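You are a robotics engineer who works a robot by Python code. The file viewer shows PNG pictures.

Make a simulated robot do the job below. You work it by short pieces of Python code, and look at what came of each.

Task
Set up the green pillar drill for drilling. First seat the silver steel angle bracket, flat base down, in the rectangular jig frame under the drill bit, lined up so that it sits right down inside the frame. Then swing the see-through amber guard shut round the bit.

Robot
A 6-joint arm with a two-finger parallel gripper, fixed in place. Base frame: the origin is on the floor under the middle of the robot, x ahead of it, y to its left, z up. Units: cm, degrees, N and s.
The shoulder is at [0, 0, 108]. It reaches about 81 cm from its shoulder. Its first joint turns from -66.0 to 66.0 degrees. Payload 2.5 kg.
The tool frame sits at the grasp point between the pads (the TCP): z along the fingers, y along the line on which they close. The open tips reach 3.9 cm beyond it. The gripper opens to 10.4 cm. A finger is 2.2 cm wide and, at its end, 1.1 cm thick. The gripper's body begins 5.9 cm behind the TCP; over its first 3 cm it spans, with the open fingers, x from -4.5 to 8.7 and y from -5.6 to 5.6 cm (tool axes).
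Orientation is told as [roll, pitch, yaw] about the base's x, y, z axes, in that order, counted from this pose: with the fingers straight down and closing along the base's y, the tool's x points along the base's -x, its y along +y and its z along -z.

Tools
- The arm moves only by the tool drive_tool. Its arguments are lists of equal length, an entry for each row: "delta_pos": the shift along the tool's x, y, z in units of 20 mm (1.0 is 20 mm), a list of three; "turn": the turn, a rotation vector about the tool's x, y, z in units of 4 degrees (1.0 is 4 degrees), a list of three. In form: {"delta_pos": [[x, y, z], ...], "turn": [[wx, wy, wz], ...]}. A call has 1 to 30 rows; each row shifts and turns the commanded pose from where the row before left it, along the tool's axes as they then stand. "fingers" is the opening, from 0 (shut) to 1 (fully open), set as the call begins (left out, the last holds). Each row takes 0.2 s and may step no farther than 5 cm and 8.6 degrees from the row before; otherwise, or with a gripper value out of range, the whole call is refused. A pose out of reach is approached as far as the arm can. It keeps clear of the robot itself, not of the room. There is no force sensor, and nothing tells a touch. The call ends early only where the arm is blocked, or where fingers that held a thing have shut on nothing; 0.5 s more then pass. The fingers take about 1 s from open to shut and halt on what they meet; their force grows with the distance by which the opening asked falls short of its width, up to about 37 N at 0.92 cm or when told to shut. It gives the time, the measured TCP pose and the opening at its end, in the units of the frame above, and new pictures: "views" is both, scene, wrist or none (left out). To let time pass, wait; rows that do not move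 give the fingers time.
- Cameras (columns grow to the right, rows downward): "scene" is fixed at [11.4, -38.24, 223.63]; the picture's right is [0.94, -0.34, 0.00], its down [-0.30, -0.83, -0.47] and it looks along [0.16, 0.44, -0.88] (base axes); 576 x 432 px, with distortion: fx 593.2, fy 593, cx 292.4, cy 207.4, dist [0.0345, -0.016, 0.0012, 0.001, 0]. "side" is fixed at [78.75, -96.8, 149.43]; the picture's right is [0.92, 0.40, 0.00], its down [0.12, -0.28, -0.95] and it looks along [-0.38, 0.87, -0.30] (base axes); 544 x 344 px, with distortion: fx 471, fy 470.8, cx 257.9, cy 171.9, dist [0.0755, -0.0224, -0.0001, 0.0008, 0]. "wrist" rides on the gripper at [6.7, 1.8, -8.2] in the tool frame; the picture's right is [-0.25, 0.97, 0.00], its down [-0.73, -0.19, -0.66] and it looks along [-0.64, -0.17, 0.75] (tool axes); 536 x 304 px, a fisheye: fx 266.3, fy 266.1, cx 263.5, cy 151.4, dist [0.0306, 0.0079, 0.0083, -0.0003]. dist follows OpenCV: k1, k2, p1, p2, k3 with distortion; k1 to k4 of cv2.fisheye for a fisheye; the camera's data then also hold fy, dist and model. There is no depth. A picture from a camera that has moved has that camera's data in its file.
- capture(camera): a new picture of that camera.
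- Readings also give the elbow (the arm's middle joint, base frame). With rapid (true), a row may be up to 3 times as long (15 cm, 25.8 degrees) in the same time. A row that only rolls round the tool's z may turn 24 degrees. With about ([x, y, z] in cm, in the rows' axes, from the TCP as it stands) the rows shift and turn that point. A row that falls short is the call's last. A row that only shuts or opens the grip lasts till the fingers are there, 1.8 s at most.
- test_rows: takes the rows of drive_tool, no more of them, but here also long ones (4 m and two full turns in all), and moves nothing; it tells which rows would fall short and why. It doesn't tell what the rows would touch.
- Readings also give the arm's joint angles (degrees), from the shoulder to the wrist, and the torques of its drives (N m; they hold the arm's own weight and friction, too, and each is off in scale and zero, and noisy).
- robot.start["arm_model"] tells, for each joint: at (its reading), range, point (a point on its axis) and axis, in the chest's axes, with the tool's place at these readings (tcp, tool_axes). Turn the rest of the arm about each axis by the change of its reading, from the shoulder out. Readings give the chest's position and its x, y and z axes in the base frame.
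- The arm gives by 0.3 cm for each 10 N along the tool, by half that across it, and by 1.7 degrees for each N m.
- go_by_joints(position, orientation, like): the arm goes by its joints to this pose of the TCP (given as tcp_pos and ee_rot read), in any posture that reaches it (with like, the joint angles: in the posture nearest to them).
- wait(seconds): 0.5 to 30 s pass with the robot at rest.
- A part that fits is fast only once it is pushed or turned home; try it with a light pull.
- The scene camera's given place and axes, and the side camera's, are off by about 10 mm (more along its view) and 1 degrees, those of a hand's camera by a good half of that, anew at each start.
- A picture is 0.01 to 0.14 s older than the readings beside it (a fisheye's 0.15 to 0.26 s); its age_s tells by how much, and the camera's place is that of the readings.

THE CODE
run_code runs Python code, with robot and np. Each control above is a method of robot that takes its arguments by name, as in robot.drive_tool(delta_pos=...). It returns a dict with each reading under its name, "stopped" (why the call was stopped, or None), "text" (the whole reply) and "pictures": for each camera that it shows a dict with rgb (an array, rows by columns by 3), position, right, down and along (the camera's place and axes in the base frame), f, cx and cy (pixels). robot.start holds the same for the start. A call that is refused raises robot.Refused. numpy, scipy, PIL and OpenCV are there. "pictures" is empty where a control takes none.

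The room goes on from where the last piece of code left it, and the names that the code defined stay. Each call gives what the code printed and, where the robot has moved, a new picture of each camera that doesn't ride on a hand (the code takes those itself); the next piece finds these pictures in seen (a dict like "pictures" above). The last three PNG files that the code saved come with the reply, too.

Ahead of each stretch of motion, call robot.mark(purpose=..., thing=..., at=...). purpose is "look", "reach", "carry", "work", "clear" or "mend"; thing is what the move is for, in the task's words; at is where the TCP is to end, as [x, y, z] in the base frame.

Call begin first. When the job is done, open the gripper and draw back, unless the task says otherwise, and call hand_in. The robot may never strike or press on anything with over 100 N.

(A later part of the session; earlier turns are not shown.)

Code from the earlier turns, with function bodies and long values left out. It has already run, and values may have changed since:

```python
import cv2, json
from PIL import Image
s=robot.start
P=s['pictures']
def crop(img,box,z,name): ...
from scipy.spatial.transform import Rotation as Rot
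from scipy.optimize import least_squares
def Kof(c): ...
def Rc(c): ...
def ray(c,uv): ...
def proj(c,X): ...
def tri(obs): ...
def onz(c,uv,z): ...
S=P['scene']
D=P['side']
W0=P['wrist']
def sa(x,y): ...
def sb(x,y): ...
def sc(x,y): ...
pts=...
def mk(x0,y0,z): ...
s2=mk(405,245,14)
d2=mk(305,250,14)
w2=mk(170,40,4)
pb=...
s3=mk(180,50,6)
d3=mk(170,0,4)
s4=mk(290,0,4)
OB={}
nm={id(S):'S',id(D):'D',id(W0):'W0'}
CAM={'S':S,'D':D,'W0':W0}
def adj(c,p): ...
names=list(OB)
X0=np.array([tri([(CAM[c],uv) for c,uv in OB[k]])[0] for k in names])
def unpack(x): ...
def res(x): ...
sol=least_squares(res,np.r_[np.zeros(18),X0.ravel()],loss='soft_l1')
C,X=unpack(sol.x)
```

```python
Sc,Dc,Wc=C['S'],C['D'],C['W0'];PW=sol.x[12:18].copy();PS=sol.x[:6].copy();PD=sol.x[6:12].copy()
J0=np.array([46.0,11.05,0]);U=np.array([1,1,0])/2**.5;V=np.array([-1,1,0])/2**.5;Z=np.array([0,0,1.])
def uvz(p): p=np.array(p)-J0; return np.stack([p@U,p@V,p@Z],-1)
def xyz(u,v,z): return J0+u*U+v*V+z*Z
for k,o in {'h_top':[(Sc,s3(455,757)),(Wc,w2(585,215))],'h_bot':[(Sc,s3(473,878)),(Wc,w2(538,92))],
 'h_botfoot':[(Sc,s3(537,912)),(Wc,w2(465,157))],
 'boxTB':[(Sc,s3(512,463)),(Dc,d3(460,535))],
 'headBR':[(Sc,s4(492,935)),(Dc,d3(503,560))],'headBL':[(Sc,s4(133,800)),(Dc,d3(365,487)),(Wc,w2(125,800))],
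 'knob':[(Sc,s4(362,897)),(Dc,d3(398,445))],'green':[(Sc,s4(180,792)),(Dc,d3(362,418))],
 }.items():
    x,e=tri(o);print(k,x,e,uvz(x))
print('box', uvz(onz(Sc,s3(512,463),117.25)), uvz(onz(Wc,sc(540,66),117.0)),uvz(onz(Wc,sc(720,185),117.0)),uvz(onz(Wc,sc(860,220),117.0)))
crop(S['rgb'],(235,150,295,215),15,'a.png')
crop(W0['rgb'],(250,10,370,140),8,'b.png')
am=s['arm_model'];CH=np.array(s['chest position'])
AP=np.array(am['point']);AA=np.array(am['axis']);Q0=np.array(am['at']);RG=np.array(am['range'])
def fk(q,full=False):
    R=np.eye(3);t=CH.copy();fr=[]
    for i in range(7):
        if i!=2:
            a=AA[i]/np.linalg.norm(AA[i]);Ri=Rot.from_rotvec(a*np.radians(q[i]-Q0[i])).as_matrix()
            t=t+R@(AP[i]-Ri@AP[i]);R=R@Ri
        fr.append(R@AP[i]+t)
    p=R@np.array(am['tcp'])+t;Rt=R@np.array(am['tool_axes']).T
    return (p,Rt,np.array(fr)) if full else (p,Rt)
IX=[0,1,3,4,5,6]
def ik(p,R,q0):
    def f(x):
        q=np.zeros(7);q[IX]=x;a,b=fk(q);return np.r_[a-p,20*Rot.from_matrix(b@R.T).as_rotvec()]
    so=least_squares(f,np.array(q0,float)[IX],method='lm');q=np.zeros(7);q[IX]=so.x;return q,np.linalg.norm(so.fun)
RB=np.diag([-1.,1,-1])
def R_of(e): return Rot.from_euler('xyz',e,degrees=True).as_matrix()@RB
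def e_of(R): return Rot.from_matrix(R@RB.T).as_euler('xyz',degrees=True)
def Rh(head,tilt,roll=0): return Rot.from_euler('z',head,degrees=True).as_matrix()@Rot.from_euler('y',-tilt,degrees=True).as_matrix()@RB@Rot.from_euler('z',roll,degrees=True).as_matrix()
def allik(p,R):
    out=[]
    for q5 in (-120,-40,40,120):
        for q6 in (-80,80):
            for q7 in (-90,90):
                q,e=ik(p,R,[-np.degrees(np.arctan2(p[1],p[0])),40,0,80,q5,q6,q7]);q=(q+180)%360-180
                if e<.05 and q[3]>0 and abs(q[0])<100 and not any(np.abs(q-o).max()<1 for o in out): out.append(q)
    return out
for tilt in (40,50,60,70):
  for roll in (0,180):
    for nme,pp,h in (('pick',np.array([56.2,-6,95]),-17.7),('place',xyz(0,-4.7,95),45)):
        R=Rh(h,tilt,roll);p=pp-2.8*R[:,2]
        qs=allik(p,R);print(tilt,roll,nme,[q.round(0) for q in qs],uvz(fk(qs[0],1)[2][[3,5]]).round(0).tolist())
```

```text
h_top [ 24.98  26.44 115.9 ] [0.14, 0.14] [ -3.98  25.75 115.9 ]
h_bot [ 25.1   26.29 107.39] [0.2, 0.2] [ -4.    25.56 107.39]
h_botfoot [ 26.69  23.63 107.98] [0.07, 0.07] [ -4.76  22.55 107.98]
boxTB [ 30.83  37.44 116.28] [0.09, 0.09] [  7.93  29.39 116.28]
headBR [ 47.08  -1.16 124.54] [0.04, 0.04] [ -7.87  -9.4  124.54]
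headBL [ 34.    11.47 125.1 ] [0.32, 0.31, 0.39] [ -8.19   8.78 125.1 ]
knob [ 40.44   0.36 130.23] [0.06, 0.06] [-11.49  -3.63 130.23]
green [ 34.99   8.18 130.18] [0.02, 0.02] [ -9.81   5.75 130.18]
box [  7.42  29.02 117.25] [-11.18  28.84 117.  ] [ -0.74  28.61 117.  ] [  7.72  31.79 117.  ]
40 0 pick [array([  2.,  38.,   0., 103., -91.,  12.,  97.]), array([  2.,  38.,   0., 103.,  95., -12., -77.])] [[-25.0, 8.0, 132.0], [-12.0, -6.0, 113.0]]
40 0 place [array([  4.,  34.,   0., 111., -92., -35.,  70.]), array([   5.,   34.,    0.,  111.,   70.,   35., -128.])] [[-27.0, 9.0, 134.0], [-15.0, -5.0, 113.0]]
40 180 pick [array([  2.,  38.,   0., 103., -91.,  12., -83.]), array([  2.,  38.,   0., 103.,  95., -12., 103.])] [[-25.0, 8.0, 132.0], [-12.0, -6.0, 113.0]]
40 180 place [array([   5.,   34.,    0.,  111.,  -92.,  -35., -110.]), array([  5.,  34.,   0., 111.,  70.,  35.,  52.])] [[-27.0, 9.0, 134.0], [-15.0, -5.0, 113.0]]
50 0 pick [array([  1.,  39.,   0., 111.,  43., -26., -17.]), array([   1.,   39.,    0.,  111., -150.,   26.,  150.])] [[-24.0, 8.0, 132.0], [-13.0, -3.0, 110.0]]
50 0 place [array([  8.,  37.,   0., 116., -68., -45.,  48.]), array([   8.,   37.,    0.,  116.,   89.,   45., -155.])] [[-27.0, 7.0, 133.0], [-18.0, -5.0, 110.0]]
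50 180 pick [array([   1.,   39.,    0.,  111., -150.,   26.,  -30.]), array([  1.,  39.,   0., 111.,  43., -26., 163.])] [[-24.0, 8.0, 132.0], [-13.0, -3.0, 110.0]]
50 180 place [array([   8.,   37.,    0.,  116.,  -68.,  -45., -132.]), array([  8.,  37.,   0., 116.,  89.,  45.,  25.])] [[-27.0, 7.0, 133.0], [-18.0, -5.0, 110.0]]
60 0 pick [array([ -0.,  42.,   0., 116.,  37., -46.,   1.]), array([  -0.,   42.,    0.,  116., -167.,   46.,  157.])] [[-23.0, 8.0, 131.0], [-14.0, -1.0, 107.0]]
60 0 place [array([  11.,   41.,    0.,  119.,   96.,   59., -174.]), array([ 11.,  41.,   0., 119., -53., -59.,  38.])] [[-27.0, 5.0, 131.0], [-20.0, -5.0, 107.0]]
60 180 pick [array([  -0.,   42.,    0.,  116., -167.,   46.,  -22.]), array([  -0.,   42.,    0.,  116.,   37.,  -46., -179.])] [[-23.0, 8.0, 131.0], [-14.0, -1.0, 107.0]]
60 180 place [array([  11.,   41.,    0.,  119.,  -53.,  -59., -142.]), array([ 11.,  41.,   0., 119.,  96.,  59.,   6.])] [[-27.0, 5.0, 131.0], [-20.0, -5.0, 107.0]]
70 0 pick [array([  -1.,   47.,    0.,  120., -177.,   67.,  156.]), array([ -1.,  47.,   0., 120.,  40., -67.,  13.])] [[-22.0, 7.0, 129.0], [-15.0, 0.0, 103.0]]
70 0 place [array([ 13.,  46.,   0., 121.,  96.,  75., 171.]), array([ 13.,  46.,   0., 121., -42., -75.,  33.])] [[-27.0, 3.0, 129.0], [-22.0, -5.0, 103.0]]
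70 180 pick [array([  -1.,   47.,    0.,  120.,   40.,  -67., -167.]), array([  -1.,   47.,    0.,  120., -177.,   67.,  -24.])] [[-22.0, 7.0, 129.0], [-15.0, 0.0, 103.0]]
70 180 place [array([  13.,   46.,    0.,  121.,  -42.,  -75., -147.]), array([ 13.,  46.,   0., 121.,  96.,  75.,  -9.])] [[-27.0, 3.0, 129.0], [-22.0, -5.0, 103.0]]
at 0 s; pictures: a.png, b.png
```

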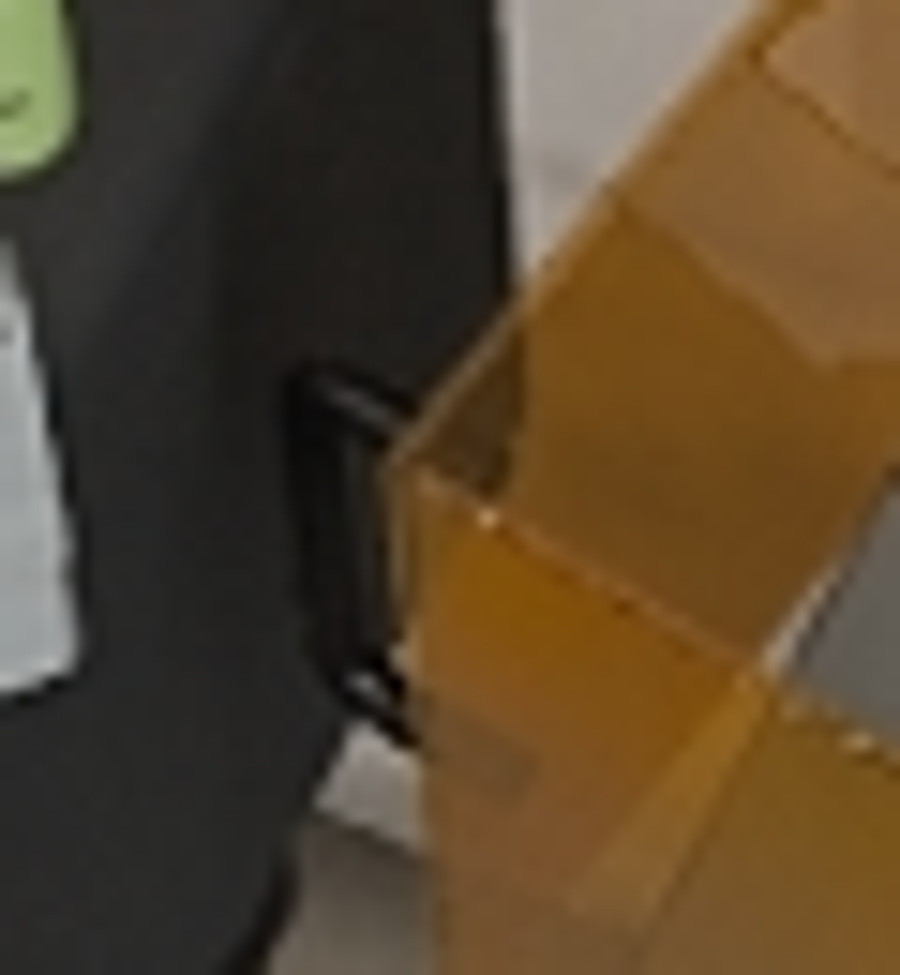

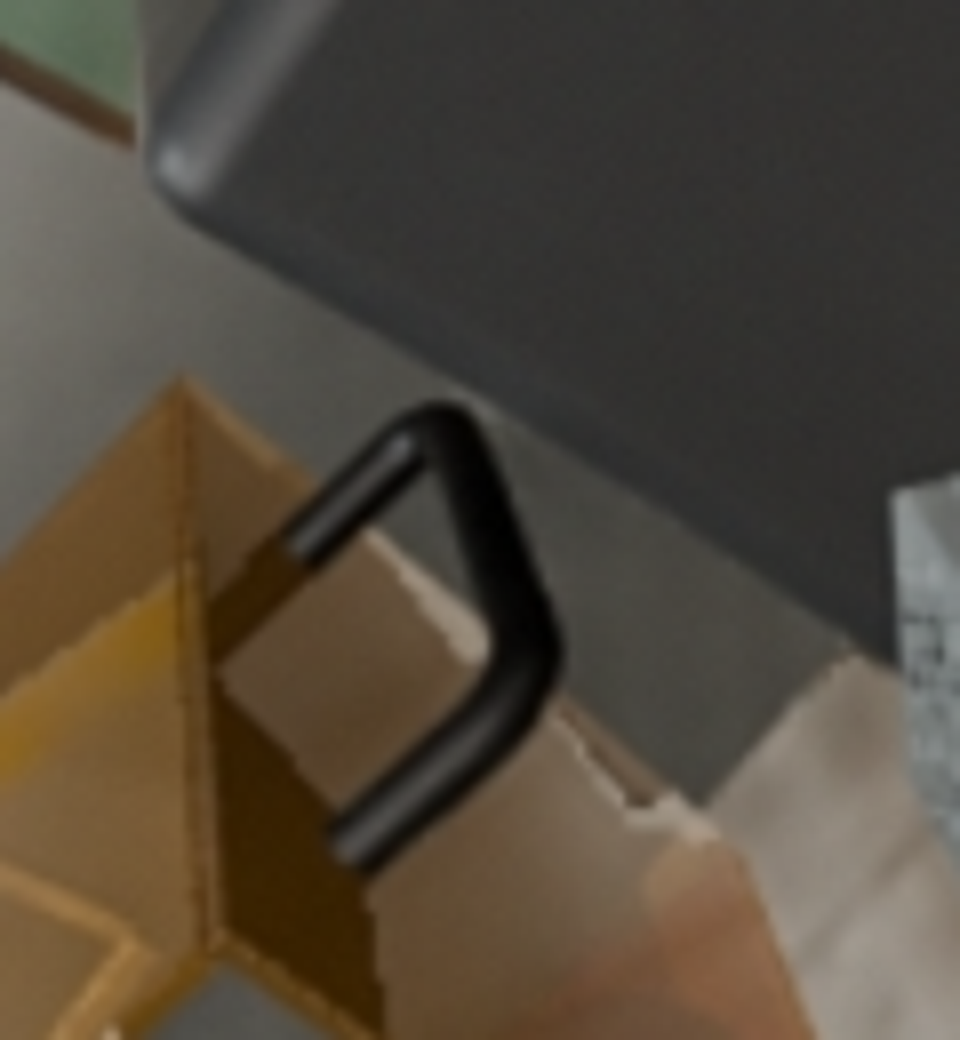

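```python
ZT=92.43
def sd_box(p,lo,hi):
    lo=np.array(lo);hi=np.array(hi);d=np.maximum(lo-p,p-hi);return np.linalg.norm(np.maximum(d,0),axis=-1)+np.minimum(d.max(-1),0)
def sd_cyl(p,c,r,z0,z1):
    d=np.stack([np.linalg.norm(p[:,:2]-c,axis=1)-r,np.maximum(z0-p[:,2],p[:,2]-z1)],1);return np.linalg.norm(np.maximum(d,0),axis=-1)+np.minimum(d.max(-1),0)
def sd_wall(p,a,b,z0,z1):
    a=np.array(a);b=np.array(b);t=np.clip((p[:,:2]-a)@(b-a)/((b-a)@(b-a)),0,1);h=np.linalg.norm(p[:,:2]-a-t[:,None]*(b-a),axis=1)
    return np.hypot(h,np.maximum(0,np.maximum(z0-p[:,2],p[:,2]-z1)))-.2
HG=np.array([44.9,20.8]);GP=np.array([[30.82,14.2],[25.05,22.32],[37.52,31.16],[43.3,23.0]])
def rot2(p,a): 
    a=np.radians(a);return (np.array(p)-HG)@np.array([[np.cos(a),np.sin(a)],[-np.sin(a),np.cos(a)]])+HG
def grid(lo,hi,st=.8): return np.stack(np.meshgrid(*[np.linspace(a,b,max(2,int((b-a)/st)+1)) for a,b in zip(lo,hi)]),-1).reshape(-1,3)
def parts(q,w):
    p,R,fr=fk(q,1);h=w/2
    f=np.r_[grid([-1.1,h,1],[1.1,h+1.2,3.9]),grid([-1.1,h,-5.9],[1.1,h+2,1])]
    o={'fing':(np.r_[f,f*[1,-1,1]]@R.T+p,0),'body':(np.r_[grid([-2.6,-5.6,-12],[2.6,5.6,-5.9]),grid([-4.5,-2,-11],[0,2,-5.9])]@R.T+p,0),
       'cam':(grid([2,-.7,-11],[8.7,4.3,-5.9])@R.T+p,0),'neck':(np.linspace(p-13*R[:,2],fr[5],8),3.8),'wrist':(fr[5][None],6.5),
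       'fore':(np.linspace(fr[3],fr[5],20),5),'upper':(np.linspace(fr[1],fr[3],20),5.5)}
    return o
def clear(q,w,ga=0):
    out={};G=rot2(GP,ga)
    for k,(x,r) in parts(q,w).items():
        u=uvz(x)
        ds={'head':sd_box(u,[-8.9,-10.2,124.3],[35,10.2,148]),'cover':sd_box(u,[-11,-12,147],[40,12,165]),'knobs':sd_box(u,[-12,-6,129],[-8,7.5,137]),
        'lever':sd_box(u,[0,-16,131],[10,-10,160]),'table':sd_box(u,[-14.4,-23.6,89],[13.6,23.6,ZT]),'quill':sd_cyl(u,[0,0],2.9,112.5,125),'chuck':sd_cyl(u,[0,0],2.2,106,113),'bit':sd_cyl(u,[0,0],.65,101.4,106),
        'box':sd_box(u,[-11.6,28.7,100],[8,52,117.3]),'boxbtn':sd_box(u,[-15.5,30,102],[-11,50,109]),
        'guard':np.min([sd_wall(x,G[i],G[i+1],103.5,120.3) for i in range(3)],0)}
        for n,d in ds.items(): out[k+'-'+n]=float(d.min()-r)
    return out
def bez(Pc,t):
    Pc=np.array(Pc,float)
    while len(Pc)>1: Pc=Pc[:-1]*(1-t)+Pc[1:]*t
    return Pc[0]
def timed(fn,vmax=3.5,wmax=6,ramp=3):
    ts=np.linspace(0,1,400);ps=[fn(t) for t in ts]
    d=[max(np.linalg.norm(b[0]-a[0])/vmax,np.degrees(Rot.from_matrix(a[1].T@b[1]).magnitude())/wmax)+1e-9 for a,b in zip(ps,ps[1:])]
    L=np.r_[0,np.cumsum(d)];n=1
    while True:
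        v=np.array([min(1,(i+1)/(ramp+1),(n-i)/(ramp+1)) for i in range(n)])
        if v.sum()>=L[-1]: break
        n+=1
    tt=np.interp(np.cumsum(v)/v.sum()*L[-1],L,ts);timed.t=tt
    return [fn(t) for t in tt]
CMD=[np.array(s['tcp_pos'],float),R_of(s['ee_rot'])];LAST=s
def rows(path,st=None):
    p,R=st or CMD;dp=[];tn=[]
    for a,b in path:
        dp.append((R.T@(a-p)/2).tolist());tn.append((np.degrees(Rot.from_matrix(R.T@b).as_rotvec())/4).tolist());p,R=a,b
    return dict(delta_pos=dp,turn=tn)
def check(path,w,q=None,ga=None,n=3):
    q=np.array(LAST['joint angles'] if q is None else q,float)
    for i,(p,R) in enumerate(path):
        q,e=ik(p,R,q);c=clear(q,w,0 if ga is None else ga[i]);m=sorted(c.items(),key=lambda x:x[1])[:n]
        print(i,uvz(p).round(1),q[IX].round(0),round(e,2),[(a,round(b,1)) for a,b in m])
    return q
def go(path,fingers=None,views='wrist'):
    global LAST
    kw=rows(path)
    if fingers is not None: kw['fingers']=fingers
    r=robot.drive_tool(**kw);LAST=r;CMD[0],CMD[1]=path[-1]
    print(r['text']);print('stopped',r['stopped'],'err',np.array(r['tcp_pos'])-CMD[0],np.degrees(Rot.from_matrix(R_of(r['ee_rot'])@CMD[1].T).as_rotvec()))
    return r
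TILT=34;HB=-17.5
Fc=np.array([56.17,-6.11,0])+0.1*np.array([.3,.95,0])
Rg=Rh(HB,TILT);pg=Fc+[0,0,ZT+1.75]-3.9*Rg[:,2]
ppre=pg-4.5*Rg[:,2]
print(pg,ppre,uvz(ppre))
p0=CMD[0].copy()
ss=lambda t:np.clip(t,0,1)**2*(3-2*np.clip(t,0,1))
def f1(t): return bez([p0,xyz(-24,14,130),xyz(-27,-8,109),ppre-9*Rg[:,2]+[-4,-1,-2],ppre],t),Rh(HB*ss(t),TILT*ss(t*1.15))
path1=timed(f1,4,6);q=check(path1,4)
print(robot.test_rows(**rows(path1))['text'])
im=cv2.resize(D['rgb'][:120,100:280],None,fx=6,fy=6,interpolation=cv2.INTER_CUBIC).copy()
for x in proj(Dc,fk(Q0,1)[2][3:]): cv2.circle(im,(int((x[0]-100+.5)*6),int((x[1]+.5)*6)),5,(255,0,0),-1)
Image.fromarray(im).save('a.png')
```

```text
[54.12 -5.36 97.41] [ 51.72  -4.6  101.14] [ -7.02 -15.11 101.14]
0 [-12.   27.3 131.3] [-50.   2.  70. -54. 139.  -3.] 0.0 [('wrist-cover', 8.8), ('fing-guard', 9.0), ('fing-box', 10.1)]
1 [-13.2  25.8 131. ] [-47.  -1.  73. -52. 137.  -5.] 0.0 [('wrist-cover', 7.5), ('fing-guard', 8.6), ('fore-cover', 9.0)]
2 [-14.8  23.6 130.4] [-43.  -5.  78. -50. 134.  -6.] 0.0 [('wrist-cover', 5.9), ('fore-cover', 7.4), ('fing-guard', 8.0)]
3 [-16.7  20.5 129.2] [-36.  -9.  85. -47. 128.  -9.] 0.0 [('wrist-cover', 4.4), ('fore-cover', 5.9), ('neck-cover', 7.0)]
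4 [-18.3  17.5 127.6] [-28. -12.  91. -43. 120. -12.] 0.0 [('wrist-cover', 3.8), ('fore-cover', 5.3), ('neck-cover', 6.4)]
5 [-19.5  14.4 125.9] [-20. -14.  97. -39. 112. -14.] 0.0 [('wrist-cover', 4.1), ('fore-cover', 5.6), ('body-knobs', 6.2)]
6 [-20.4  11.3 123.9] [-13. -15. 102. -34. 103. -16.] 0.0 [('body-knobs', 5.1), ('wrist-cover', 5.2), ('fore-cover', 6.7)]
7 [-21.    8.2 121.8] [ -6. -14. 107. -29.  92. -17.] 0.0 [('body-knobs', 5.1), ('wrist-knobs', 6.7), ('wrist-cover', 6.9)]
8 [-21.3   5.2 119.5] [ -0. -13. 111. -25.  81. -17.] 0.0 [('body-knobs', 4.7), ('wrist-knobs', 6.3), ('fing-knobs', 7.3)]
9 [-21.1   2.3 117.2] [  4. -11. 115. -20.  70. -16.] 0.0 [('body-knobs', 5.2), ('wrist-knobs', 6.4), ('body-head', 7.4)]
10 [-20.6  -0.6 114.8] [  7.  -7. 118. -16.  58. -13.] 0.0 [('body-knobs', 5.5), ('wrist-knobs', 6.4), ('body-head', 7.4)]
11 [-19.5  -3.3 112.4] [  8.  -3. 120. -13.  46.  -8.] 0.0 [('wrist-knobs', 5.9), ('body-knobs', 6.4), ('body-head', 7.2)]
12 [-18.   -5.8 110. ] [  8.   2. 121. -13.  34.  -1.] 0.0 [('wrist-knobs', 4.8), ('fore-knobs', 6.3), ('body-head', 6.6)]
13 [-15.9  -8.1 107.8] [  6.   8. 120. -17.  25.  10.] 0.0 [('wrist-knobs', 3.5), ('fore-knobs', 5.0), ('wrist-head', 6.1)]
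14 [-13.5 -10.1 105.8] [  5.  14. 118. -26.  19.  24.] 0.0 [('wrist-knobs', 2.6), ('wrist-head', 3.8), ('fore-knobs', 4.1)]
15 [-10.8 -12.  103.9] [  3.  21. 113. -35.  18.  37.] 0.0 [('wrist-head', 1.6), ('wrist-knobs', 2.4), ('fore-head', 3.1)]
16 [ -8.8 -13.5 102.6] [  2.  26. 108. -38.  18.  41.] 0.0 [('wrist-head', 0.4), ('fore-head', 1.9), ('fore-knobs', 2.7)]
17 [ -7.6 -14.5 101.6] [  2.  29. 105. -38.  18.  41.] 0.0 [('wrist-head', 0.2), ('fore-head', 1.6), ('fore-knobs', 2.4)]
18 [ -7.  -15.1 101.1] [  2.  31. 103. -38.  19.  41.] 0.0 [('wrist-head', 0.3), ('fore-head', 1.5), ('fore-knobs', 2.3)]
every row is in reach
at 0 s; pictures: scene, side, a.png
```

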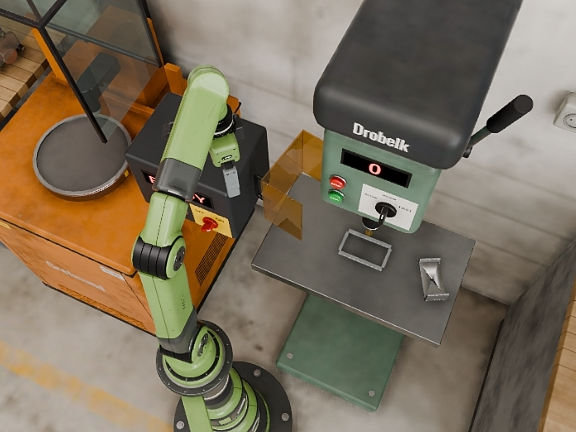

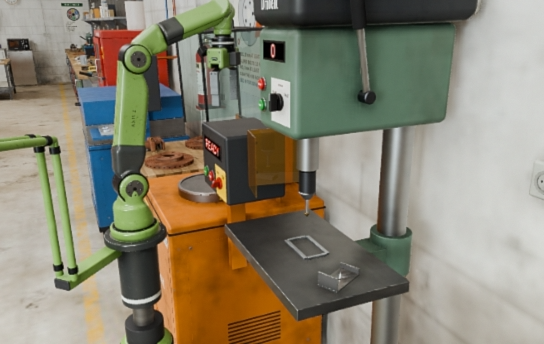

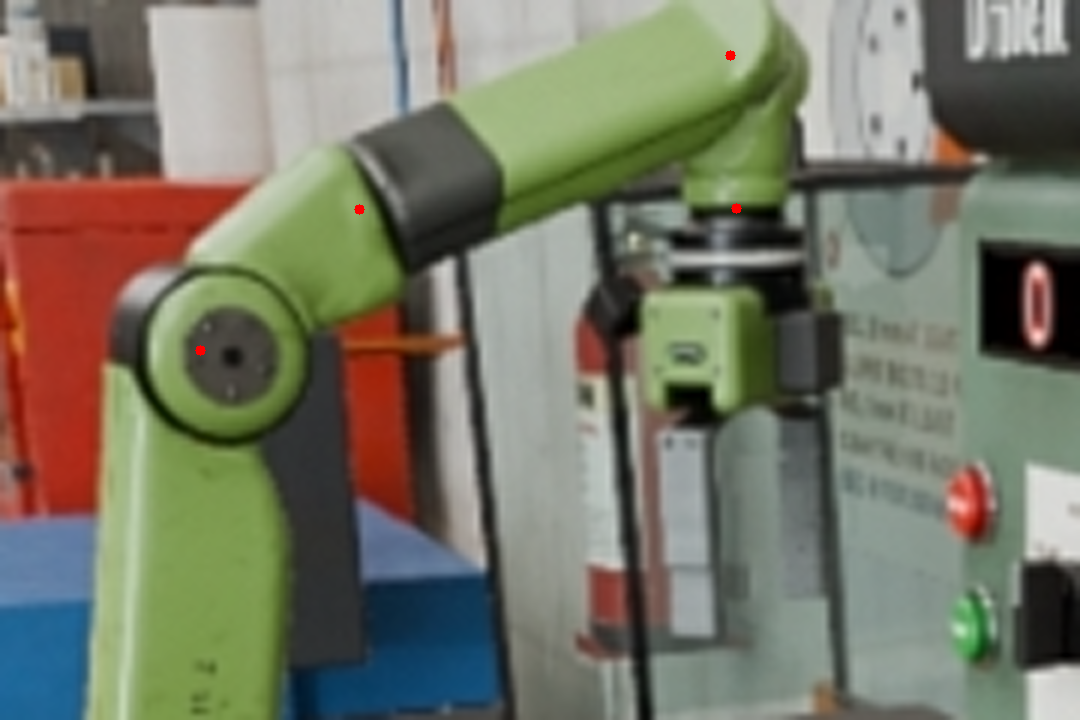

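```python
hd=np.array([np.cos(np.radians(HB)),np.sin(np.radians(HB)),0])
ppre=pg-4*hd+[0,0,2.5]
def f1(t): return bez([p0,xyz(-25,14,130),xyz(-28,-6,108),ppre-9*hd+[-1,-1,4.5],ppre],t),Rh(HB*ss(t),TILT*ss(t*1.15))
path1=timed(f1,4,6);q=check(path1,4)
print(robot.test_rows(**rows(path1))['text'])
robot.mark(purpose='reach',thing='silver steel angle bracket',at=pg.round(1).tolist())
r=go(path1,fingers=4/10.4)
def wpic(name='w.png',z=2):
    c=robot.capture(camera='wrist')['pictures']['wrist'];crop(c['rgb'],(0,0,536,304),z,name);return c
W1=wpic(z=3)
```

```text
0 [-12.1  27.3 131.3] [-50.   2.  70. -54. 139.  -3.] 0.0 [('wrist-cover', 8.8), ('fing-guard', 9.0), ('fing-box', 10.1)]
1 [-13.3  25.9 131. ] [-48.  -1.  73. -52. 137.  -4.] 0.0 [('wrist-cover', 7.6), ('fing-guard', 8.6), ('fore-cover', 9.1)]
2 [-15.   23.7 130.4] [-43.  -5.  79. -50. 134.  -6.] 0.0 [('wrist-cover', 6.1), ('fore-cover', 7.6), ('fing-guard', 8.2)]
3 [-17.   20.8 129.1] [-36.  -9.  86. -47. 128.  -9.] 0.0 [('wrist-cover', 4.8), ('fore-cover', 6.3), ('neck-cover', 7.4)]
4 [-18.7  17.8 127.5] [-29. -13.  92. -43. 120. -11.] 0.0 [('wrist-cover', 4.4), ('fore-cover', 5.9), ('neck-cover', 7.0)]
5 [-20.1  14.8 125.6] [-21. -15.  98. -39. 112. -13.] 0.0 [('wrist-cover', 4.8), ('fore-cover', 6.3), ('body-knobs', 7.0)]
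6 [-21.1  11.9 123.5] [-13. -16. 104. -34. 102. -15.] 0.0 [('body-knobs', 6.0), ('wrist-cover', 6.0), ('fore-cover', 7.5)]
7 [-21.8   9.  121.2] [ -6. -16. 109. -29.  91. -16.] 0.0 [('body-knobs', 6.2), ('wrist-knobs', 7.4), ('body-head', 7.8)]
8 [-22.    6.1 118.8] [ -1. -15. 114. -24.  80. -16.] 0.0 [('body-knobs', 5.8), ('wrist-knobs', 7.1), ('body-head', 8.1)]
9 [-21.9   3.4 116.2] [  3. -13. 119. -20.  67. -14.] 0.0 [('body-knobs', 6.1), ('wrist-knobs', 7.2), ('body-head', 8.3)]
10 [-21.3   0.7 113.6] [  6.  -9. 122. -16.  54. -11.] 0.0 [('body-knobs', 6.7), ('wrist-knobs', 7.1), ('body-head', 8.4)]
11 [-20.2  -1.8 111. ] [  7.  -5. 125. -13.  41.  -5.] 0.0 [('wrist-knobs', 6.6), ('body-knobs', 7.8), ('fore-knobs', 8.1)]
12 [-18.5  -4.1 108.5] [  6.   1. 126. -14.  29.   3.] 0.0 [('wrist-knobs', 5.5), ('fore-knobs', 7.0), ('body-head', 7.8)]
13 [-16.5  -6.2 106.2] [  5.   7. 126. -21.  20.  18.] 0.0 [('wrist-knobs', 4.6), ('fore-knobs', 6.1), ('wrist-head', 6.6)]
14 [-14.   -8.2 104.1] [  3.  14. 123. -36.  15.  39.] 0.0 [('wrist-knobs', 4.1), ('wrist-head', 4.5), ('fore-knobs', 5.5)]
15 [-11.3 -10.2 102.3] [  1.  20. 118. -48.  14.  53.] 0.0 [('wrist-head', 2.7), ('wrist-knobs', 4.1), ('fore-head', 4.2)]
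16 [ -9.4 -11.9 101.1] [  1.  25. 113. -50.  15.  55.] 0.0 [('wrist-head', 1.9), ('fore-head', 3.3), ('fore-knobs', 3.7)]
17 [ -8.2 -13.1 100.3] [  1.  28. 109. -48.  15.  54.] 0.0 [('wrist-head', 1.7), ('fore-head', 2.8), ('fore-knobs', 3.3)]
18 [ -7.7 -13.8  99.9] [  1.  30. 107. -47.  15.  53.] 0.0 [('wrist-head', 1.7), ('fore-head', 2.7), ('fore-knobs', 3.1)]
every row is in reach
clock: 4.2
tcp_pos: [50.04, -4.27, 99.91]
ee_rot: [0.1, -33.9, -17.4]
width: 4.02
joint angles: [1.2, 29.7, 0.0, 108.1, -47.2, 14.8, 52.6]
joint torques: [0.16, -10.95, 0.42, -4.18, -0.28, -0.46, 0.01]
elbow: [18.69, -0.42, 135.3]
joints allow a turn about the tool's z of: [120.0, -230.0]
chest position: [0.05, 0.01, 107.99]
chest axes: [[1.0, 0.0, 0.0], [0.0, 1.0, 0.0], [0.0, 0.0, 1.0]]
stopped None err [-0.27 -0.11 -0.  ] [0.11 0.07 0.16]
at 4 s; pictures: scene, side, w.png
```

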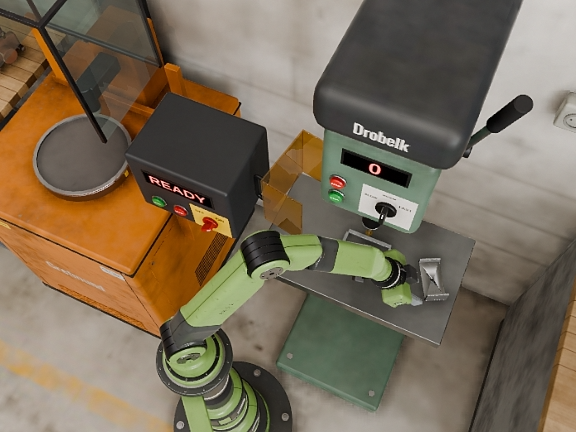

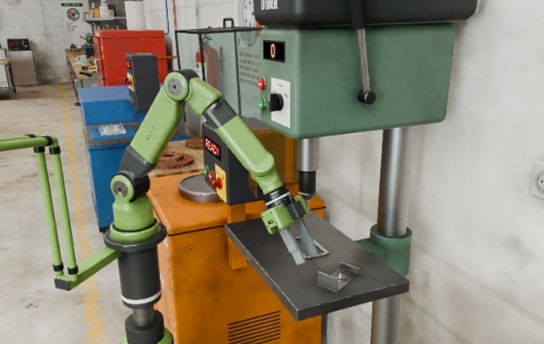

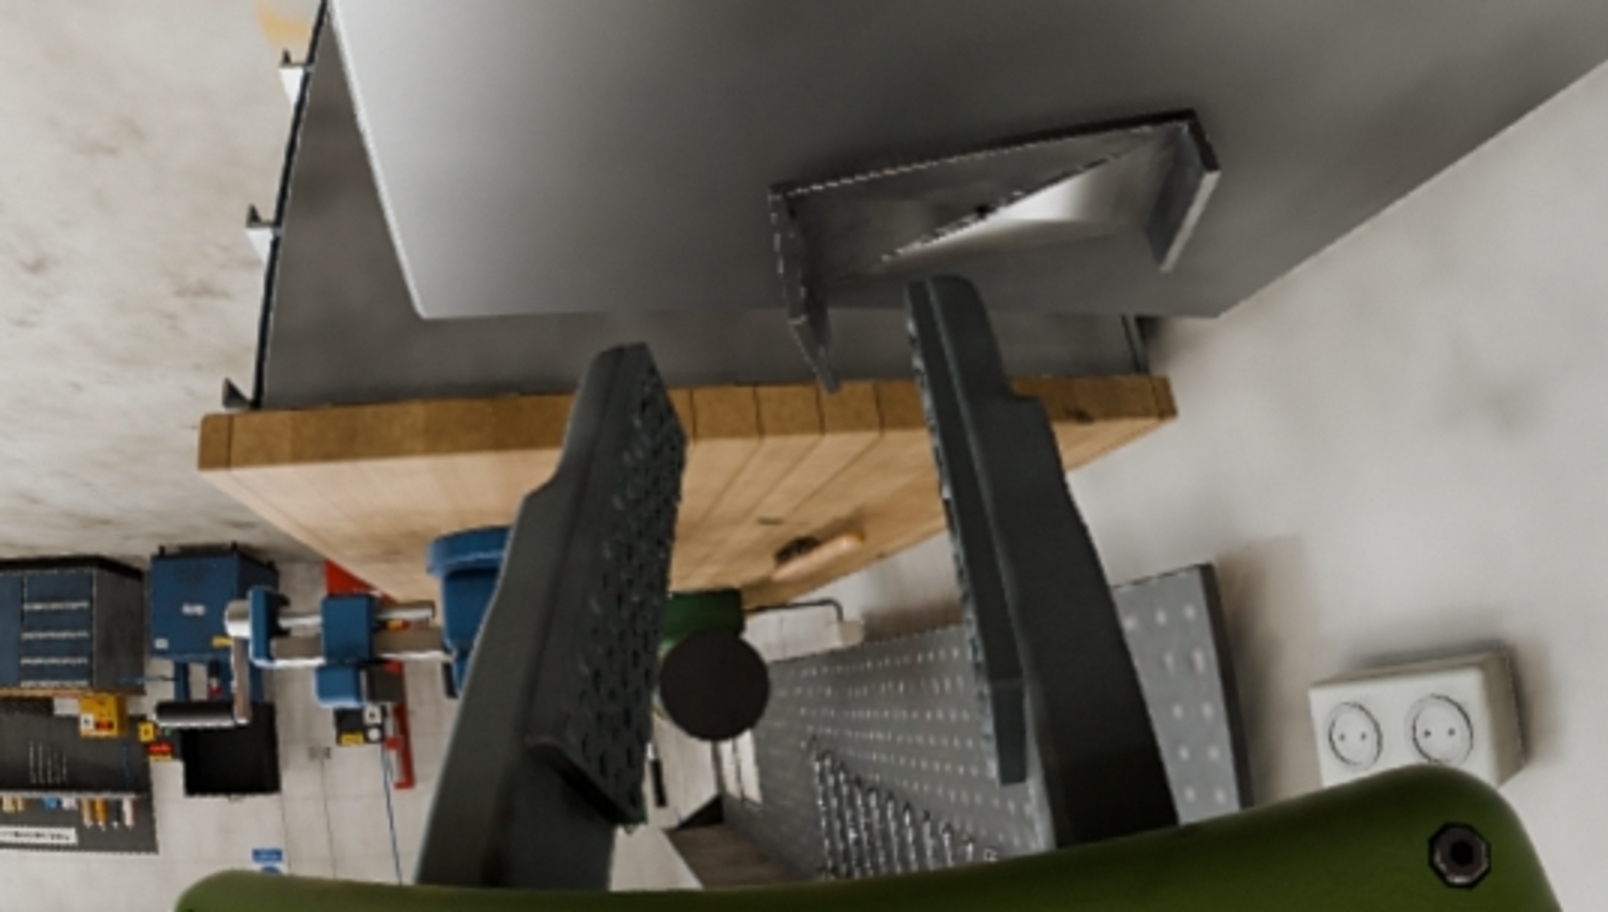

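```python
rr=robot.capture(camera='wrist');print(rr['text']);print(W1['position'])
def avg(cam,n=6):
    cs=[robot.capture(camera=cam)['pictures'][cam] for _ in range(n)];c=dict(cs[-1]);c['rgb']=np.mean([x['rgb'] for x in cs],0).round().astype(np.uint8);return c
W1=avg('wrist',4)
def gam(im,g=.6): return (255*(im/255.)**g).astype(np.uint8)
crop(gam(W1['rgb']),(245,25,420,140),8,'a.png')
crop(gam(W1['rgb']),(120,80,360,290),5,'b.png')
# alt. convention check
p,R=np.array(s['tcp_pos']),R_of(s['ee_rot']);kw=rows(path1,(p,R))
for d,t in zip(kw['delta_pos'],kw['turn']):
    R=R@Rot.from_rotvec(np.radians(4*np.array(t))).as_matrix();p=p+R@np.array(d)*2
print(p,CMD[0],fk(np.array(r['joint angles']))[0])
```

```text
taken
[ 40.91   0.34 102.87]
[ 51.2   -5.03 101.23] [50.31 -4.16 99.91] [50.02 -4.21 99.82]
at 4 s; pictures: a.png, b.png
```

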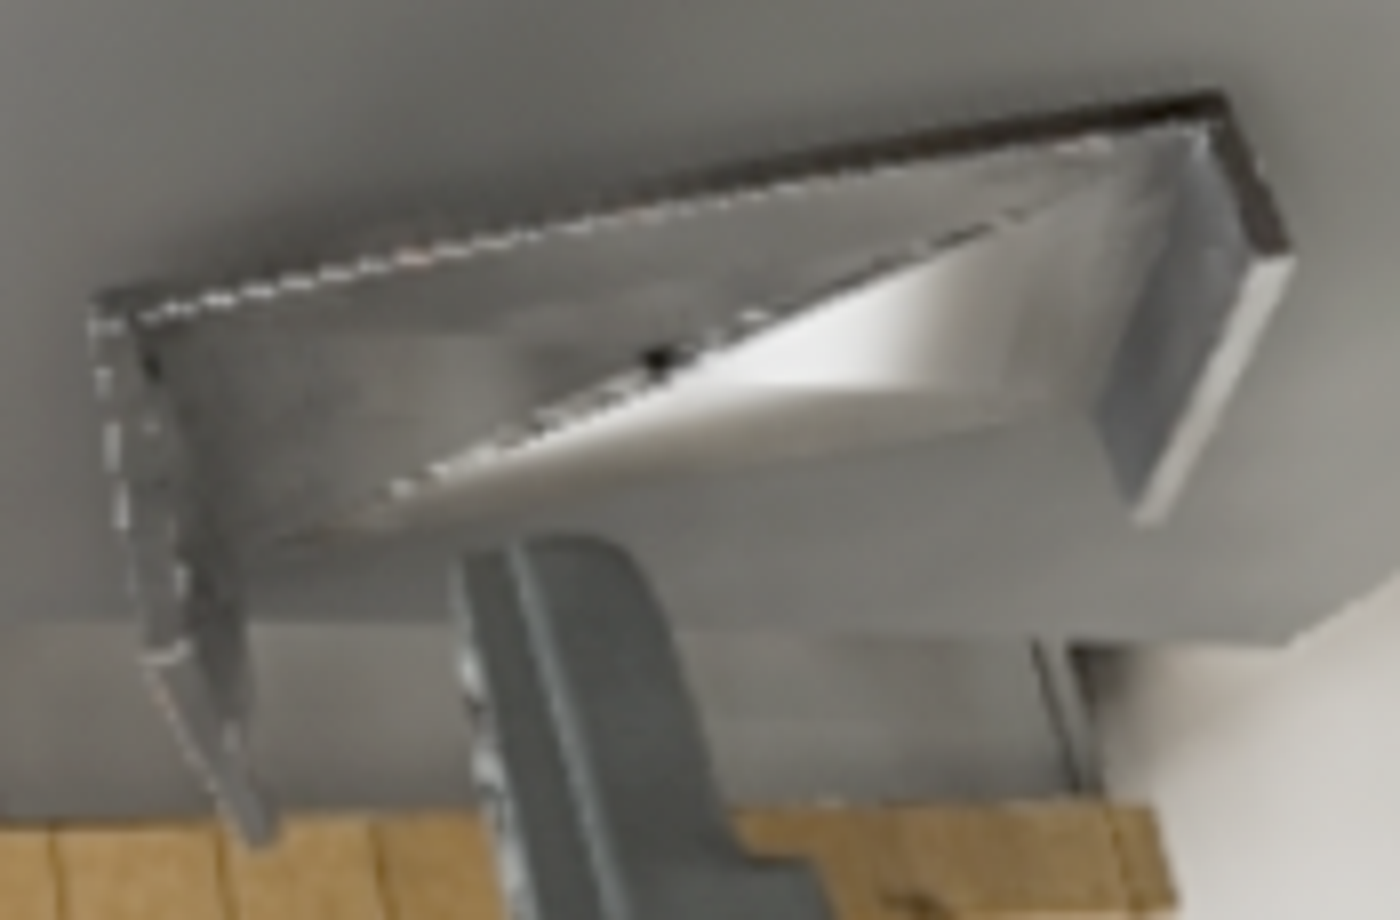

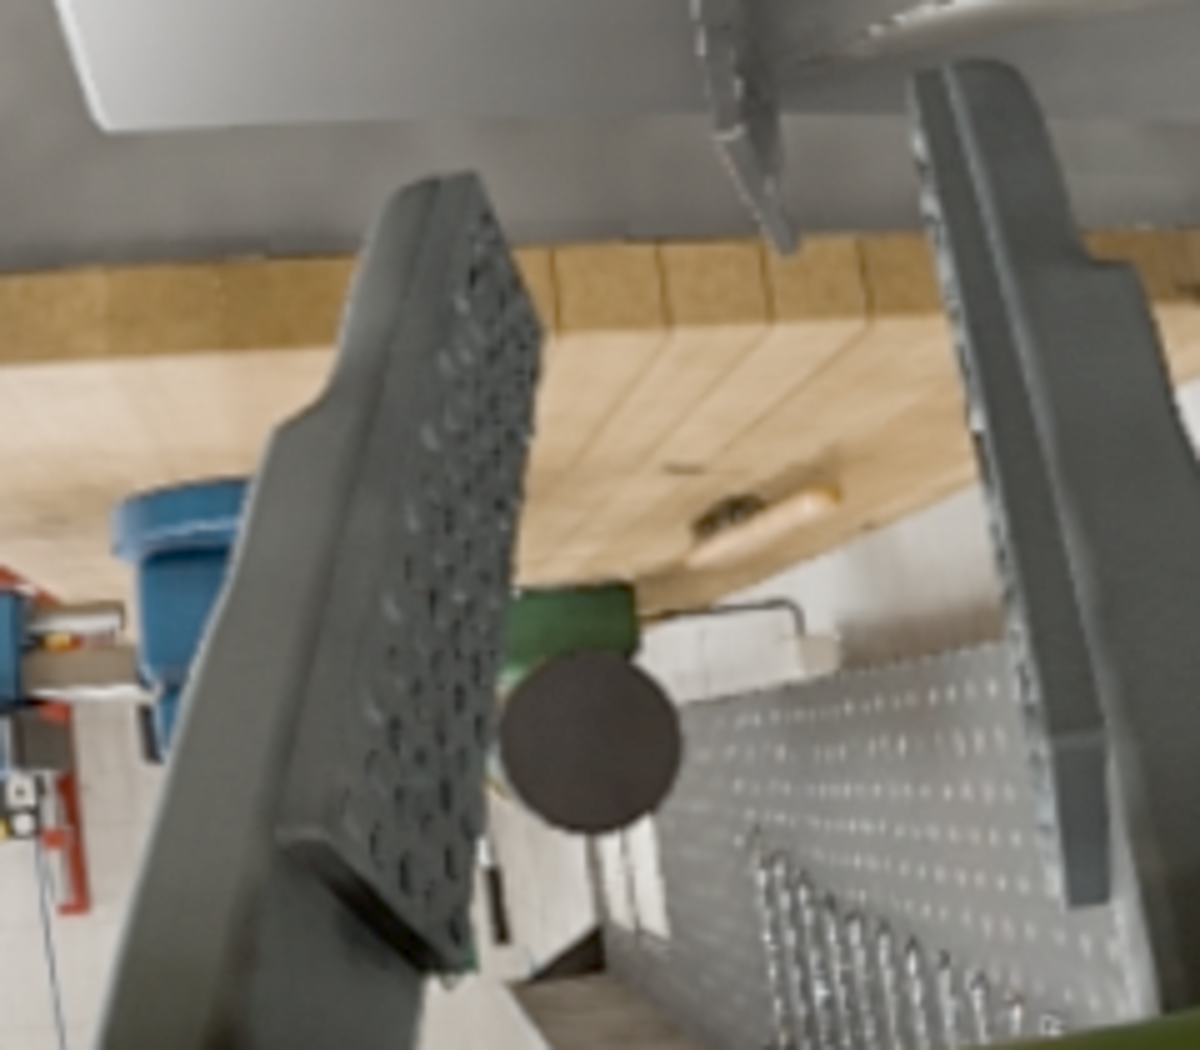

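```python
w3=mk(245,25,8);w4=mk(120,80,5)
CAM['W1']=W1
def pose(r): return np.array(r['tcp_pos'],float),R_of(r['ee_rot'])
TP={'W0':pose(s),'W1':pose(r)}
OB['tFR'].append(('W1',w4(102,133)));OB['tBR'].append(('W1',w3(1287,646)))
OB['fl_bot_L'].append(('W1',w3(88,290)));OB['fl_top_L'].append(('W1',w3(143,661)));OB['fl_top_R'].append(('W1',w3(246,853)))
OB['lip_top_L'].append(('W1',w3(1297,252)));OB['lip_top_R'].append(('W1',w3(1161,523)))
OB['lip_bot_L']=[('W1',w3(1224,88)),('S',s2(190,245))]
X['lip_bot_L']=X['lip_top_L']-[0,0,2]
FO=[('W1',[1,-2.01],w4(476,170)),('W1',[-1,-2.01],w4(543,328)),('W1',[1,2.01],w4(909,74)),('W0',[1,5.2],sc(724,143)),('W0',[-1,-5.2],sc(361,287))]
names=list(OB);res_old=res
def bpts(b,zt):
    x,y,a,L,Wd,H1,H2=b;a=np.radians(a);f=np.array([np.cos(a),np.sin(a),0]);l=np.array([-f[1],f[0],0]);o=np.array([x,y,zt])
    return {'fl_bot_L':o-f*Wd/2,'fl_bot_R':o+f*Wd/2,'fl_top_L':o-f*Wd/2+H1*Z,'fl_top_R':o+f*Wd/2+H1*Z,'lip_bot_L':o-f*Wd/2+L*l,'lip_top_L':o-f*Wd/2+L*l+H2*Z,'lip_top_R':o+f*Wd/2+L*l+H2*Z}
def res2(x):
    r_=list(res_old(x[:-9]));C,X=unpack(x[:-9]);b=x[-9:-2];hw,tz=x[-2:]
    for k,v in bpts(b,X['tFR'][2]).items(): r_+=list((X[k]-v)/.02)
    for c,(sx,y),uv in FO: r_+=list((proj(C[c],TP[c][0]+TP[c][1]@[sx*hw,y,tz])[0]-uv)/1.0)
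    r_+=[(hw-1.05)/.1,(tz-3.9)/.07]
    return np.array(r_)
sol2=least_squares(res2,np.r_[sol.x[:18],np.array([X[k] for k in names]).ravel(),56.17,-6.11,-17.5,9.6,4.9,3.5,2,1.05,3.9],loss='soft_l1')
C,X=unpack(sol2.x[:-9]);print(sol2.x[:18].reshape(3,6),sol2.cost,sol2.x[-9:])
for k in names: print(k,X[k],[np.round(proj(C[c],X[k])[0]-uv,1).tolist() for c,uv in OB[k]])
print(res2(sol2.x)[-12:])
print('thick',onz(C['W1'],w3(191,652),X['fl_top_L'][2])-X['fl_top_L'],onz(C['W1'],w3(1255,256),X['lip_top_L'][2])-X['lip_top_L'])
for k in TP: print(TP[k][1].T@(CAM[k]['position']-TP[k][0]),(TP[k][1].T@Rc(CAM[k])).round(4).tolist())
```

```text
[[-0.27  0.86 -2.72  0.26 -0.47  0.64]
 [ 0.35  0.76 -1.24  0.05  0.07  1.2 ]
 [ 0.09 -1.18  0.25 -1.    0.08 -0.38]] 74.68208281407144 [ 56.67  -6.69 -17.72   9.76   4.96   3.46   1.78   1.01   3.75]
tFL [19.08 17.3  91.54] [[-0.2, -0.4], [0.0, -0.4], [-0.3, 1.1]]
tFR [ 52.9  -16.36  91.58] [[-0.1, -0.1], [-0.2, -1.9], [-0.1, 0.5]]
tBR [72.92  3.71 91.53] [[0.2, -0.2], [0.0, -1.4], [-0.1, 0.2]]
tBL [39.16 37.36 91.56] [[-2.5, 0.2], [0.3, -0.4]]
jFL [39.76 12.28 92.09] [[0.1, 0.4], [0.5, -0.2], [0.1, -0.4]]
jFR [47.91  4.22 92.08] [[0.3, 0.4], [-0.2, -0.3], [0.4, -0.0]]
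jBR [52.83  9.35 92.09] [[0.2, -0.3], [-0.3, 0.2]]
jBL [44.72 17.38 92.08] [[-0.5, -0.1], [-0.1, 0.3], [-0.1, 0.6]]
bit [ 46.31  10.81 101.33] [[0.2, 0.2], [-0.1, -0.1], [0.2, -0.0]]
g_free_top [ 30.84  14.09 119.49] [[-0.2, 1.1], [0.1, 1.2], [-0.2, 0.5]]
g_free_bot [ 30.84  14.06 102.62] [[0.1, -0.2], [0.2, -0.3], [0.6, -0.5]]
g_c1_top [ 24.88  22.37 119.49] [[-0.7, 0.8], [-0.4, 0.2], [0.2, 0.2]]
g_c1_bot [ 24.87  22.37 102.62] [[0.1, -0.6], [0.3, 0.1], [-0.2, 0.0]]
g_c2_top [ 37.68  31.46 119.48] [[-0.1, -0.0], [-0.0, 0.1]]
fl_top_L [54.3  -5.94 95.04] [[0.1, 0.1], [0.2, 0.6], [-0.6, -0.2], [0.1, 0.1]]
fl_top_R [59.03 -7.45 95.04] [[0.1, 0.4], [-0.4, 0.2], [0.0, 0.2], [0.3, 0.1]]
fl_bot_L [54.31 -5.94 91.58] [[-0.1, -0.4], [0.3, 0.3], [-0.0, -1.5], [-0.2, -0.3]]
fl_bot_R [59.03 -7.45 91.58] [[-0.3, -0.2], [0.0, 0.6]]
lip_top_L [57.27  3.36 93.36] [[-0.0, 0.2], [0.6, 0.0], [0.0, 0.3]]
lip_top_R [62.    1.84 93.36] [[0.1, 0.2], [0.1, 0.4], [0.1, -0.2]]
panTL [ 38.98   5.45 136.69] [[-0.0, -0.1], [-0.0, -0.0]]
panTR [ 46.11  -1.61 136.7 ] [[-0.0, 0.2], [0.3, -0.0]]
panBR [ 46.12  -1.61 126.71] [[-0.1, 0.0], [-0.0, -0.2]]
panBL [ 38.98   5.45 126.72] [[-0.1, 0.4], [0.4, -0.0]]
disTL [ 35.84   8.53 144.87] [[-0.2, 0.7], [0.2, -0.2]]
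disTR [ 44.35   0.1  144.86] [[0.0, 0.1], [0.0, -0.2]]
disBR [ 44.35   0.1  140.5 ] [[-0.1, -0.1], [-0.0, 0.1]]
disBL [ 35.84   8.52 140.49] [[-0.0, -0.2], [0.2, 0.1]]
ftL [ 16.9   16.47 127.16] [[0.4, -0.1], [-0.0, -0.4]]
ftR [ 19.22  16.32 127.27] [[0.3, -0.5], [-0.6, -0.1]]
boxTF [ 17.73  22.82 116.65] [[0.2, -0.4], [-1.0, 0.2]]
hub [ 61.38   6.84 132.58] [[0.5, -0.5], [-1.3, 0.4]]
lip_bot_L [57.28  3.36 91.58] [[-0.1, -0.8], [0.3, -0.1]]
[ 3.64 -2.3   3.35 -3.54 -1.96 -0.9  -0.45 10.66 -2.22  8.6  -0.41 -2.15]
thick [0.12 0.34 0.  ] [-0.19 -0.36  0.  ]
[ 6.79  1.83 -8.25] [[-0.2519, -0.7299, -0.6355], [0.9678, -0.1896, -0.1658], [0.0005, -0.6568, 0.7541]]
[ 6.72  1.68 -8.08] [[-0.2551, -0.7283, -0.6361], [0.967, -0.1927, -0.1672], [-0.0008, -0.6577, 0.7533]]
at 4 s; pictures: none, as the robot has not moved
```

```python
FO_all=FO;FO=[]
sol2=least_squares(res2,sol2.x,loss='soft_l1')
C,X=unpack(sol2.x[:-9]);print(sol2.x[:18].reshape(3,6),sol2.cost,sol2.x[-9:])
for k in names: print(k,X[k],[np.round(proj(C[c],X[k])[0]-uv,1).tolist() for c,uv in OB[k]])
cov=np.linalg.inv(sol2.jac.T@sol2.jac);sd=np.sqrt(np.diag(cov));print(sd[:18],sd[18:24],sd[-9:])
for CC in (CAM,C):
  for c,(sx,y),uv in FO_all+[('W1',[1,-2.01],w4(330,845)),('W1',[-1,-2.01],w4(468,968)),('W1',[1,2.01],w4(1045,745)),('W1',[-1,2.01],w4(1068,908)),('W0',[1,5.2],sc(853,347)),('W0',[-1,5.2],sc(832,425)),('W0',[1,-5.2],sc(333,235)),('W0',[1,-5.2],sc(238,447)),('W0',[-1,-5.2],sc(295,497))]:
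    o,d=ray(CC[c],uv);o=TP[c][1].T@(o-TP[c][0]);d=TP[c][1].T@d
    print(c,sx,y,o+d*(y-o[1])/d[1],o+d*(sx*1.1-o[0])/d[0])
  print()
```

```text
[[-0.46  0.77 -2.55  0.37 -0.35  0.84]
 [ 0.06  0.36 -0.42  0.13  0.24  1.22]
 [ 0.2  -0.41 -0.04 -0.71 -0.07 -0.28]] 37.102962203094535 [ 56.5   -6.65 -17.94   9.73   4.92   3.45   1.78   1.05   3.9 ]
tFL [19.23 17.34 92.32] [[-0.1, -0.2], [-0.1, -0.4], [-0.1, 1.2]]
tFR [ 52.7  -16.23  92.35] [[-0.2, -0.0], [-0.5, -1.9], [0.0, 0.5]]
tBR [72.69  3.68 92.29] [[-0.0, -0.2], [0.2, -1.3], [-0.2, 0.4]]
tBL [39.27 37.24 92.33] [[-2.5, 0.3], [0.3, -0.3]]
jFL [39.77 12.29 92.86] [[0.1, 0.5], [0.4, -0.2], [0.1, -0.4]]
jFR [47.84  4.25 92.85] [[0.2, 0.4], [-0.2, -0.4], [0.4, 0.1]]
jBR [52.76  9.34 92.85] [[0.2, -0.3], [-0.3, 0.2]]
jBL [44.72 17.35 92.85] [[-0.5, -0.1], [-0.1, 0.3], [-0.0, 0.7]]
bit [ 46.29  10.8  102.04] [[0.2, 0.2], [-0.1, -0.2], [0.2, -0.1]]
g_free_top [ 30.95  14.12 120.23] [[-0.0, 0.6], [0.2, 0.5], [-0.3, 0.2]]
g_free_bot [ 30.95  14.08 103.32] [[0.2, -0.2], [0.2, -0.3], [0.7, -0.8]]
g_c1_top [ 25.09  22.36 120.22] [[-0.3, 0.4], [-0.3, -0.5], [0.1, -0.0]]
g_c1_bot [ 25.07  22.36 103.31] [[0.4, -0.5], [0.4, 0.1], [-0.2, 0.0]]
g_c2_top [ 37.77  31.34 120.22] [[-0.1, -0.3], [-0.1, -0.0]]
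fl_top_L [54.16 -5.89 95.8 ] [[0.2, 0.1], [0.1, 0.6], [-0.7, -0.1], [0.2, -0.1]]
fl_top_R [58.85 -7.4  95.8 ] [[0.1, 0.5], [-0.5, 0.2], [-0.1, 0.4], [0.3, 0.2]]
fl_bot_L [54.16 -5.89 92.35] [[-0.0, -0.3], [0.2, 0.4], [-0.1, -1.4], [-0.1, -0.2]]
fl_bot_R [58.85 -7.4  92.35] [[-0.3, -0.1], [-0.1, 0.7]]
lip_top_L [57.16  3.38 94.13] [[-0.0, 0.1], [0.7, -0.0], [-0.0, 0.2]]
lip_top_R [61.84  1.86 94.13] [[0.0, 0.1], [0.2, 0.4], [0.2, -0.2]]
panTL [ 38.98   5.5  137.08] [[-0.0, -0.1], [-0.0, -0.0]]
panTR [ 46.05  -1.56 137.08] [[-0.0, 0.2], [0.3, -0.0]]
panBR [ 46.05  -1.56 127.18] [[-0.1, 0.0], [-0.0, -0.2]]
panBL [ 38.98   5.51 127.19] [[-0.1, 0.4], [0.4, -0.0]]
disTL [ 35.87   8.58 145.2 ] [[-0.2, 0.7], [0.2, -0.2]]
disTR [ 44.3    0.15 145.19] [[0.0, 0.1], [0.0, -0.2]]
disBR [ 44.3    0.15 140.85] [[-0.1, -0.1], [0.0, 0.1]]
disBL [ 35.86   8.57 140.85] [[-0.0, -0.2], [0.2, 0.1]]
ftL [ 17.01  16.65 127.47] [[0.2, -0.1], [-0.1, 0.1]]
ftR [ 19.31  16.5  127.54] [[0.0, -0.3], [-0.6, 0.6]]
boxTF [ 17.9   22.88 117.21] [[0.2, -0.4], [-1.0, 0.2]]
hub [ 61.26   6.79 133.01] [[0.5, -0.5], [-1.0, 0.4]]
lip_bot_L [57.16  3.37 92.36] [[-0.2, -0.9], [0.3, -0.2]]
[0.48 0.58 0.54 0.27 0.23 0.16 0.47 0.47 0.6  0.21 0.21 0.19 0.26 0.24 0.2  0.17 0.13 0.19] [0.21 0.3  0.24 0.22 0.29 0.23] [0.23 0.28 0.38 0.09 0.08 0.06 0.06 0.1  0.07]
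W1 1 -2.01 [ 1.13 -2.01  1.73] [ 1.1  -2.03  1.79]
W1 -1 -2.01 [-0.69 -2.01  1.65] [-1.1  -2.22  2.2 ]
W1 1 2.01 [-4.24  2.01 11.06] [1.1  1.85 1.73]
W0 1 5.2 [0.76 5.2  3.43] [1.1  5.01 2.77]
W0 -1 -5.2 [-1.13 -5.2   3.3 ] [-1.1  -5.18  3.25]
W1 1 -2.01 [ 1.03 -2.01 -4.72] [ 1.1  -1.97 -4.76]
W1 -1 -2.01 [-0.86 -2.01 -4.64] [-1.1  -2.13 -4.53]
W1 1 2.01 [-7.31  2.01  0.34] [ 1.1   1.81 -4.71]
W1 -1 2.01 [-10.22   2.01  -0.52] [-1.1   1.83 -4.59]
W0 1 5.2 [ 0.7   5.2  -3.43] [ 1.1   4.98 -3.75]
W0 -1 5.2 [-1.31  5.2  -3.45] [-1.1   5.11 -3.58]
W0 1 -5.2 [ 0.72 -5.2   3.35] [ 1.1  -4.76  2.62]
W0 1 -5.2 [ 0.73 -5.2  -3.47] [ 1.1  -4.77 -3.77]
W0 -1 -5.2 [-1.2  -5.2  -3.42] [-1.1  -5.11 -3.48]

W1 1 -2.01 [ 0.94 -2.01  2.47] [ 1.1  -1.91  2.2 ]
W1 -1 -2.01 [-0.99 -2.01  2.38] [-1.1  -2.06  2.51]
W1 1 2.01 [ 4.52  2.01 -3.63] [1.1  2.08 2.19]
W0 1 5.2 [1.31 5.2  2.88] [1.1  5.31 3.27]
W0 -1 -5.2 [-1.25 -5.2   3.75] [-1.1  -5.07  3.53]
W1 1 -2.01 [ 0.83 -2.01 -4.34] [ 1.1  -1.84 -4.49]
W1 -1 -2.01 [-1.21 -2.01 -4.27] [-1.1  -1.96 -4.31]
W1 1 2.01 [ 4.74  2.01 -6.52] [ 1.1   2.09 -4.39]
W1 -1 2.01 [ 4.4   2.01 -6.72] [-1.1   2.11 -4.34]
W0 1 5.2 [ 1.4   5.2  -3.61] [ 1.1   5.37 -3.37]
W0 -1 5.2 [-0.44  5.2  -3.65] [-1.1   5.47 -3.27]
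W0 1 -5.2 [ 0.66 -5.2   3.81] [ 1.1  -4.69  2.99]
W0 1 -5.2 [ 0.7  -5.2  -3.18] [ 1.1  -4.74 -3.48]
W0 -1 -5.2 [-1.31 -5.2  -3.14] [-1.1  -5.02 -3.26]
at 4 s; pictures: none, as the robot has not moved
```

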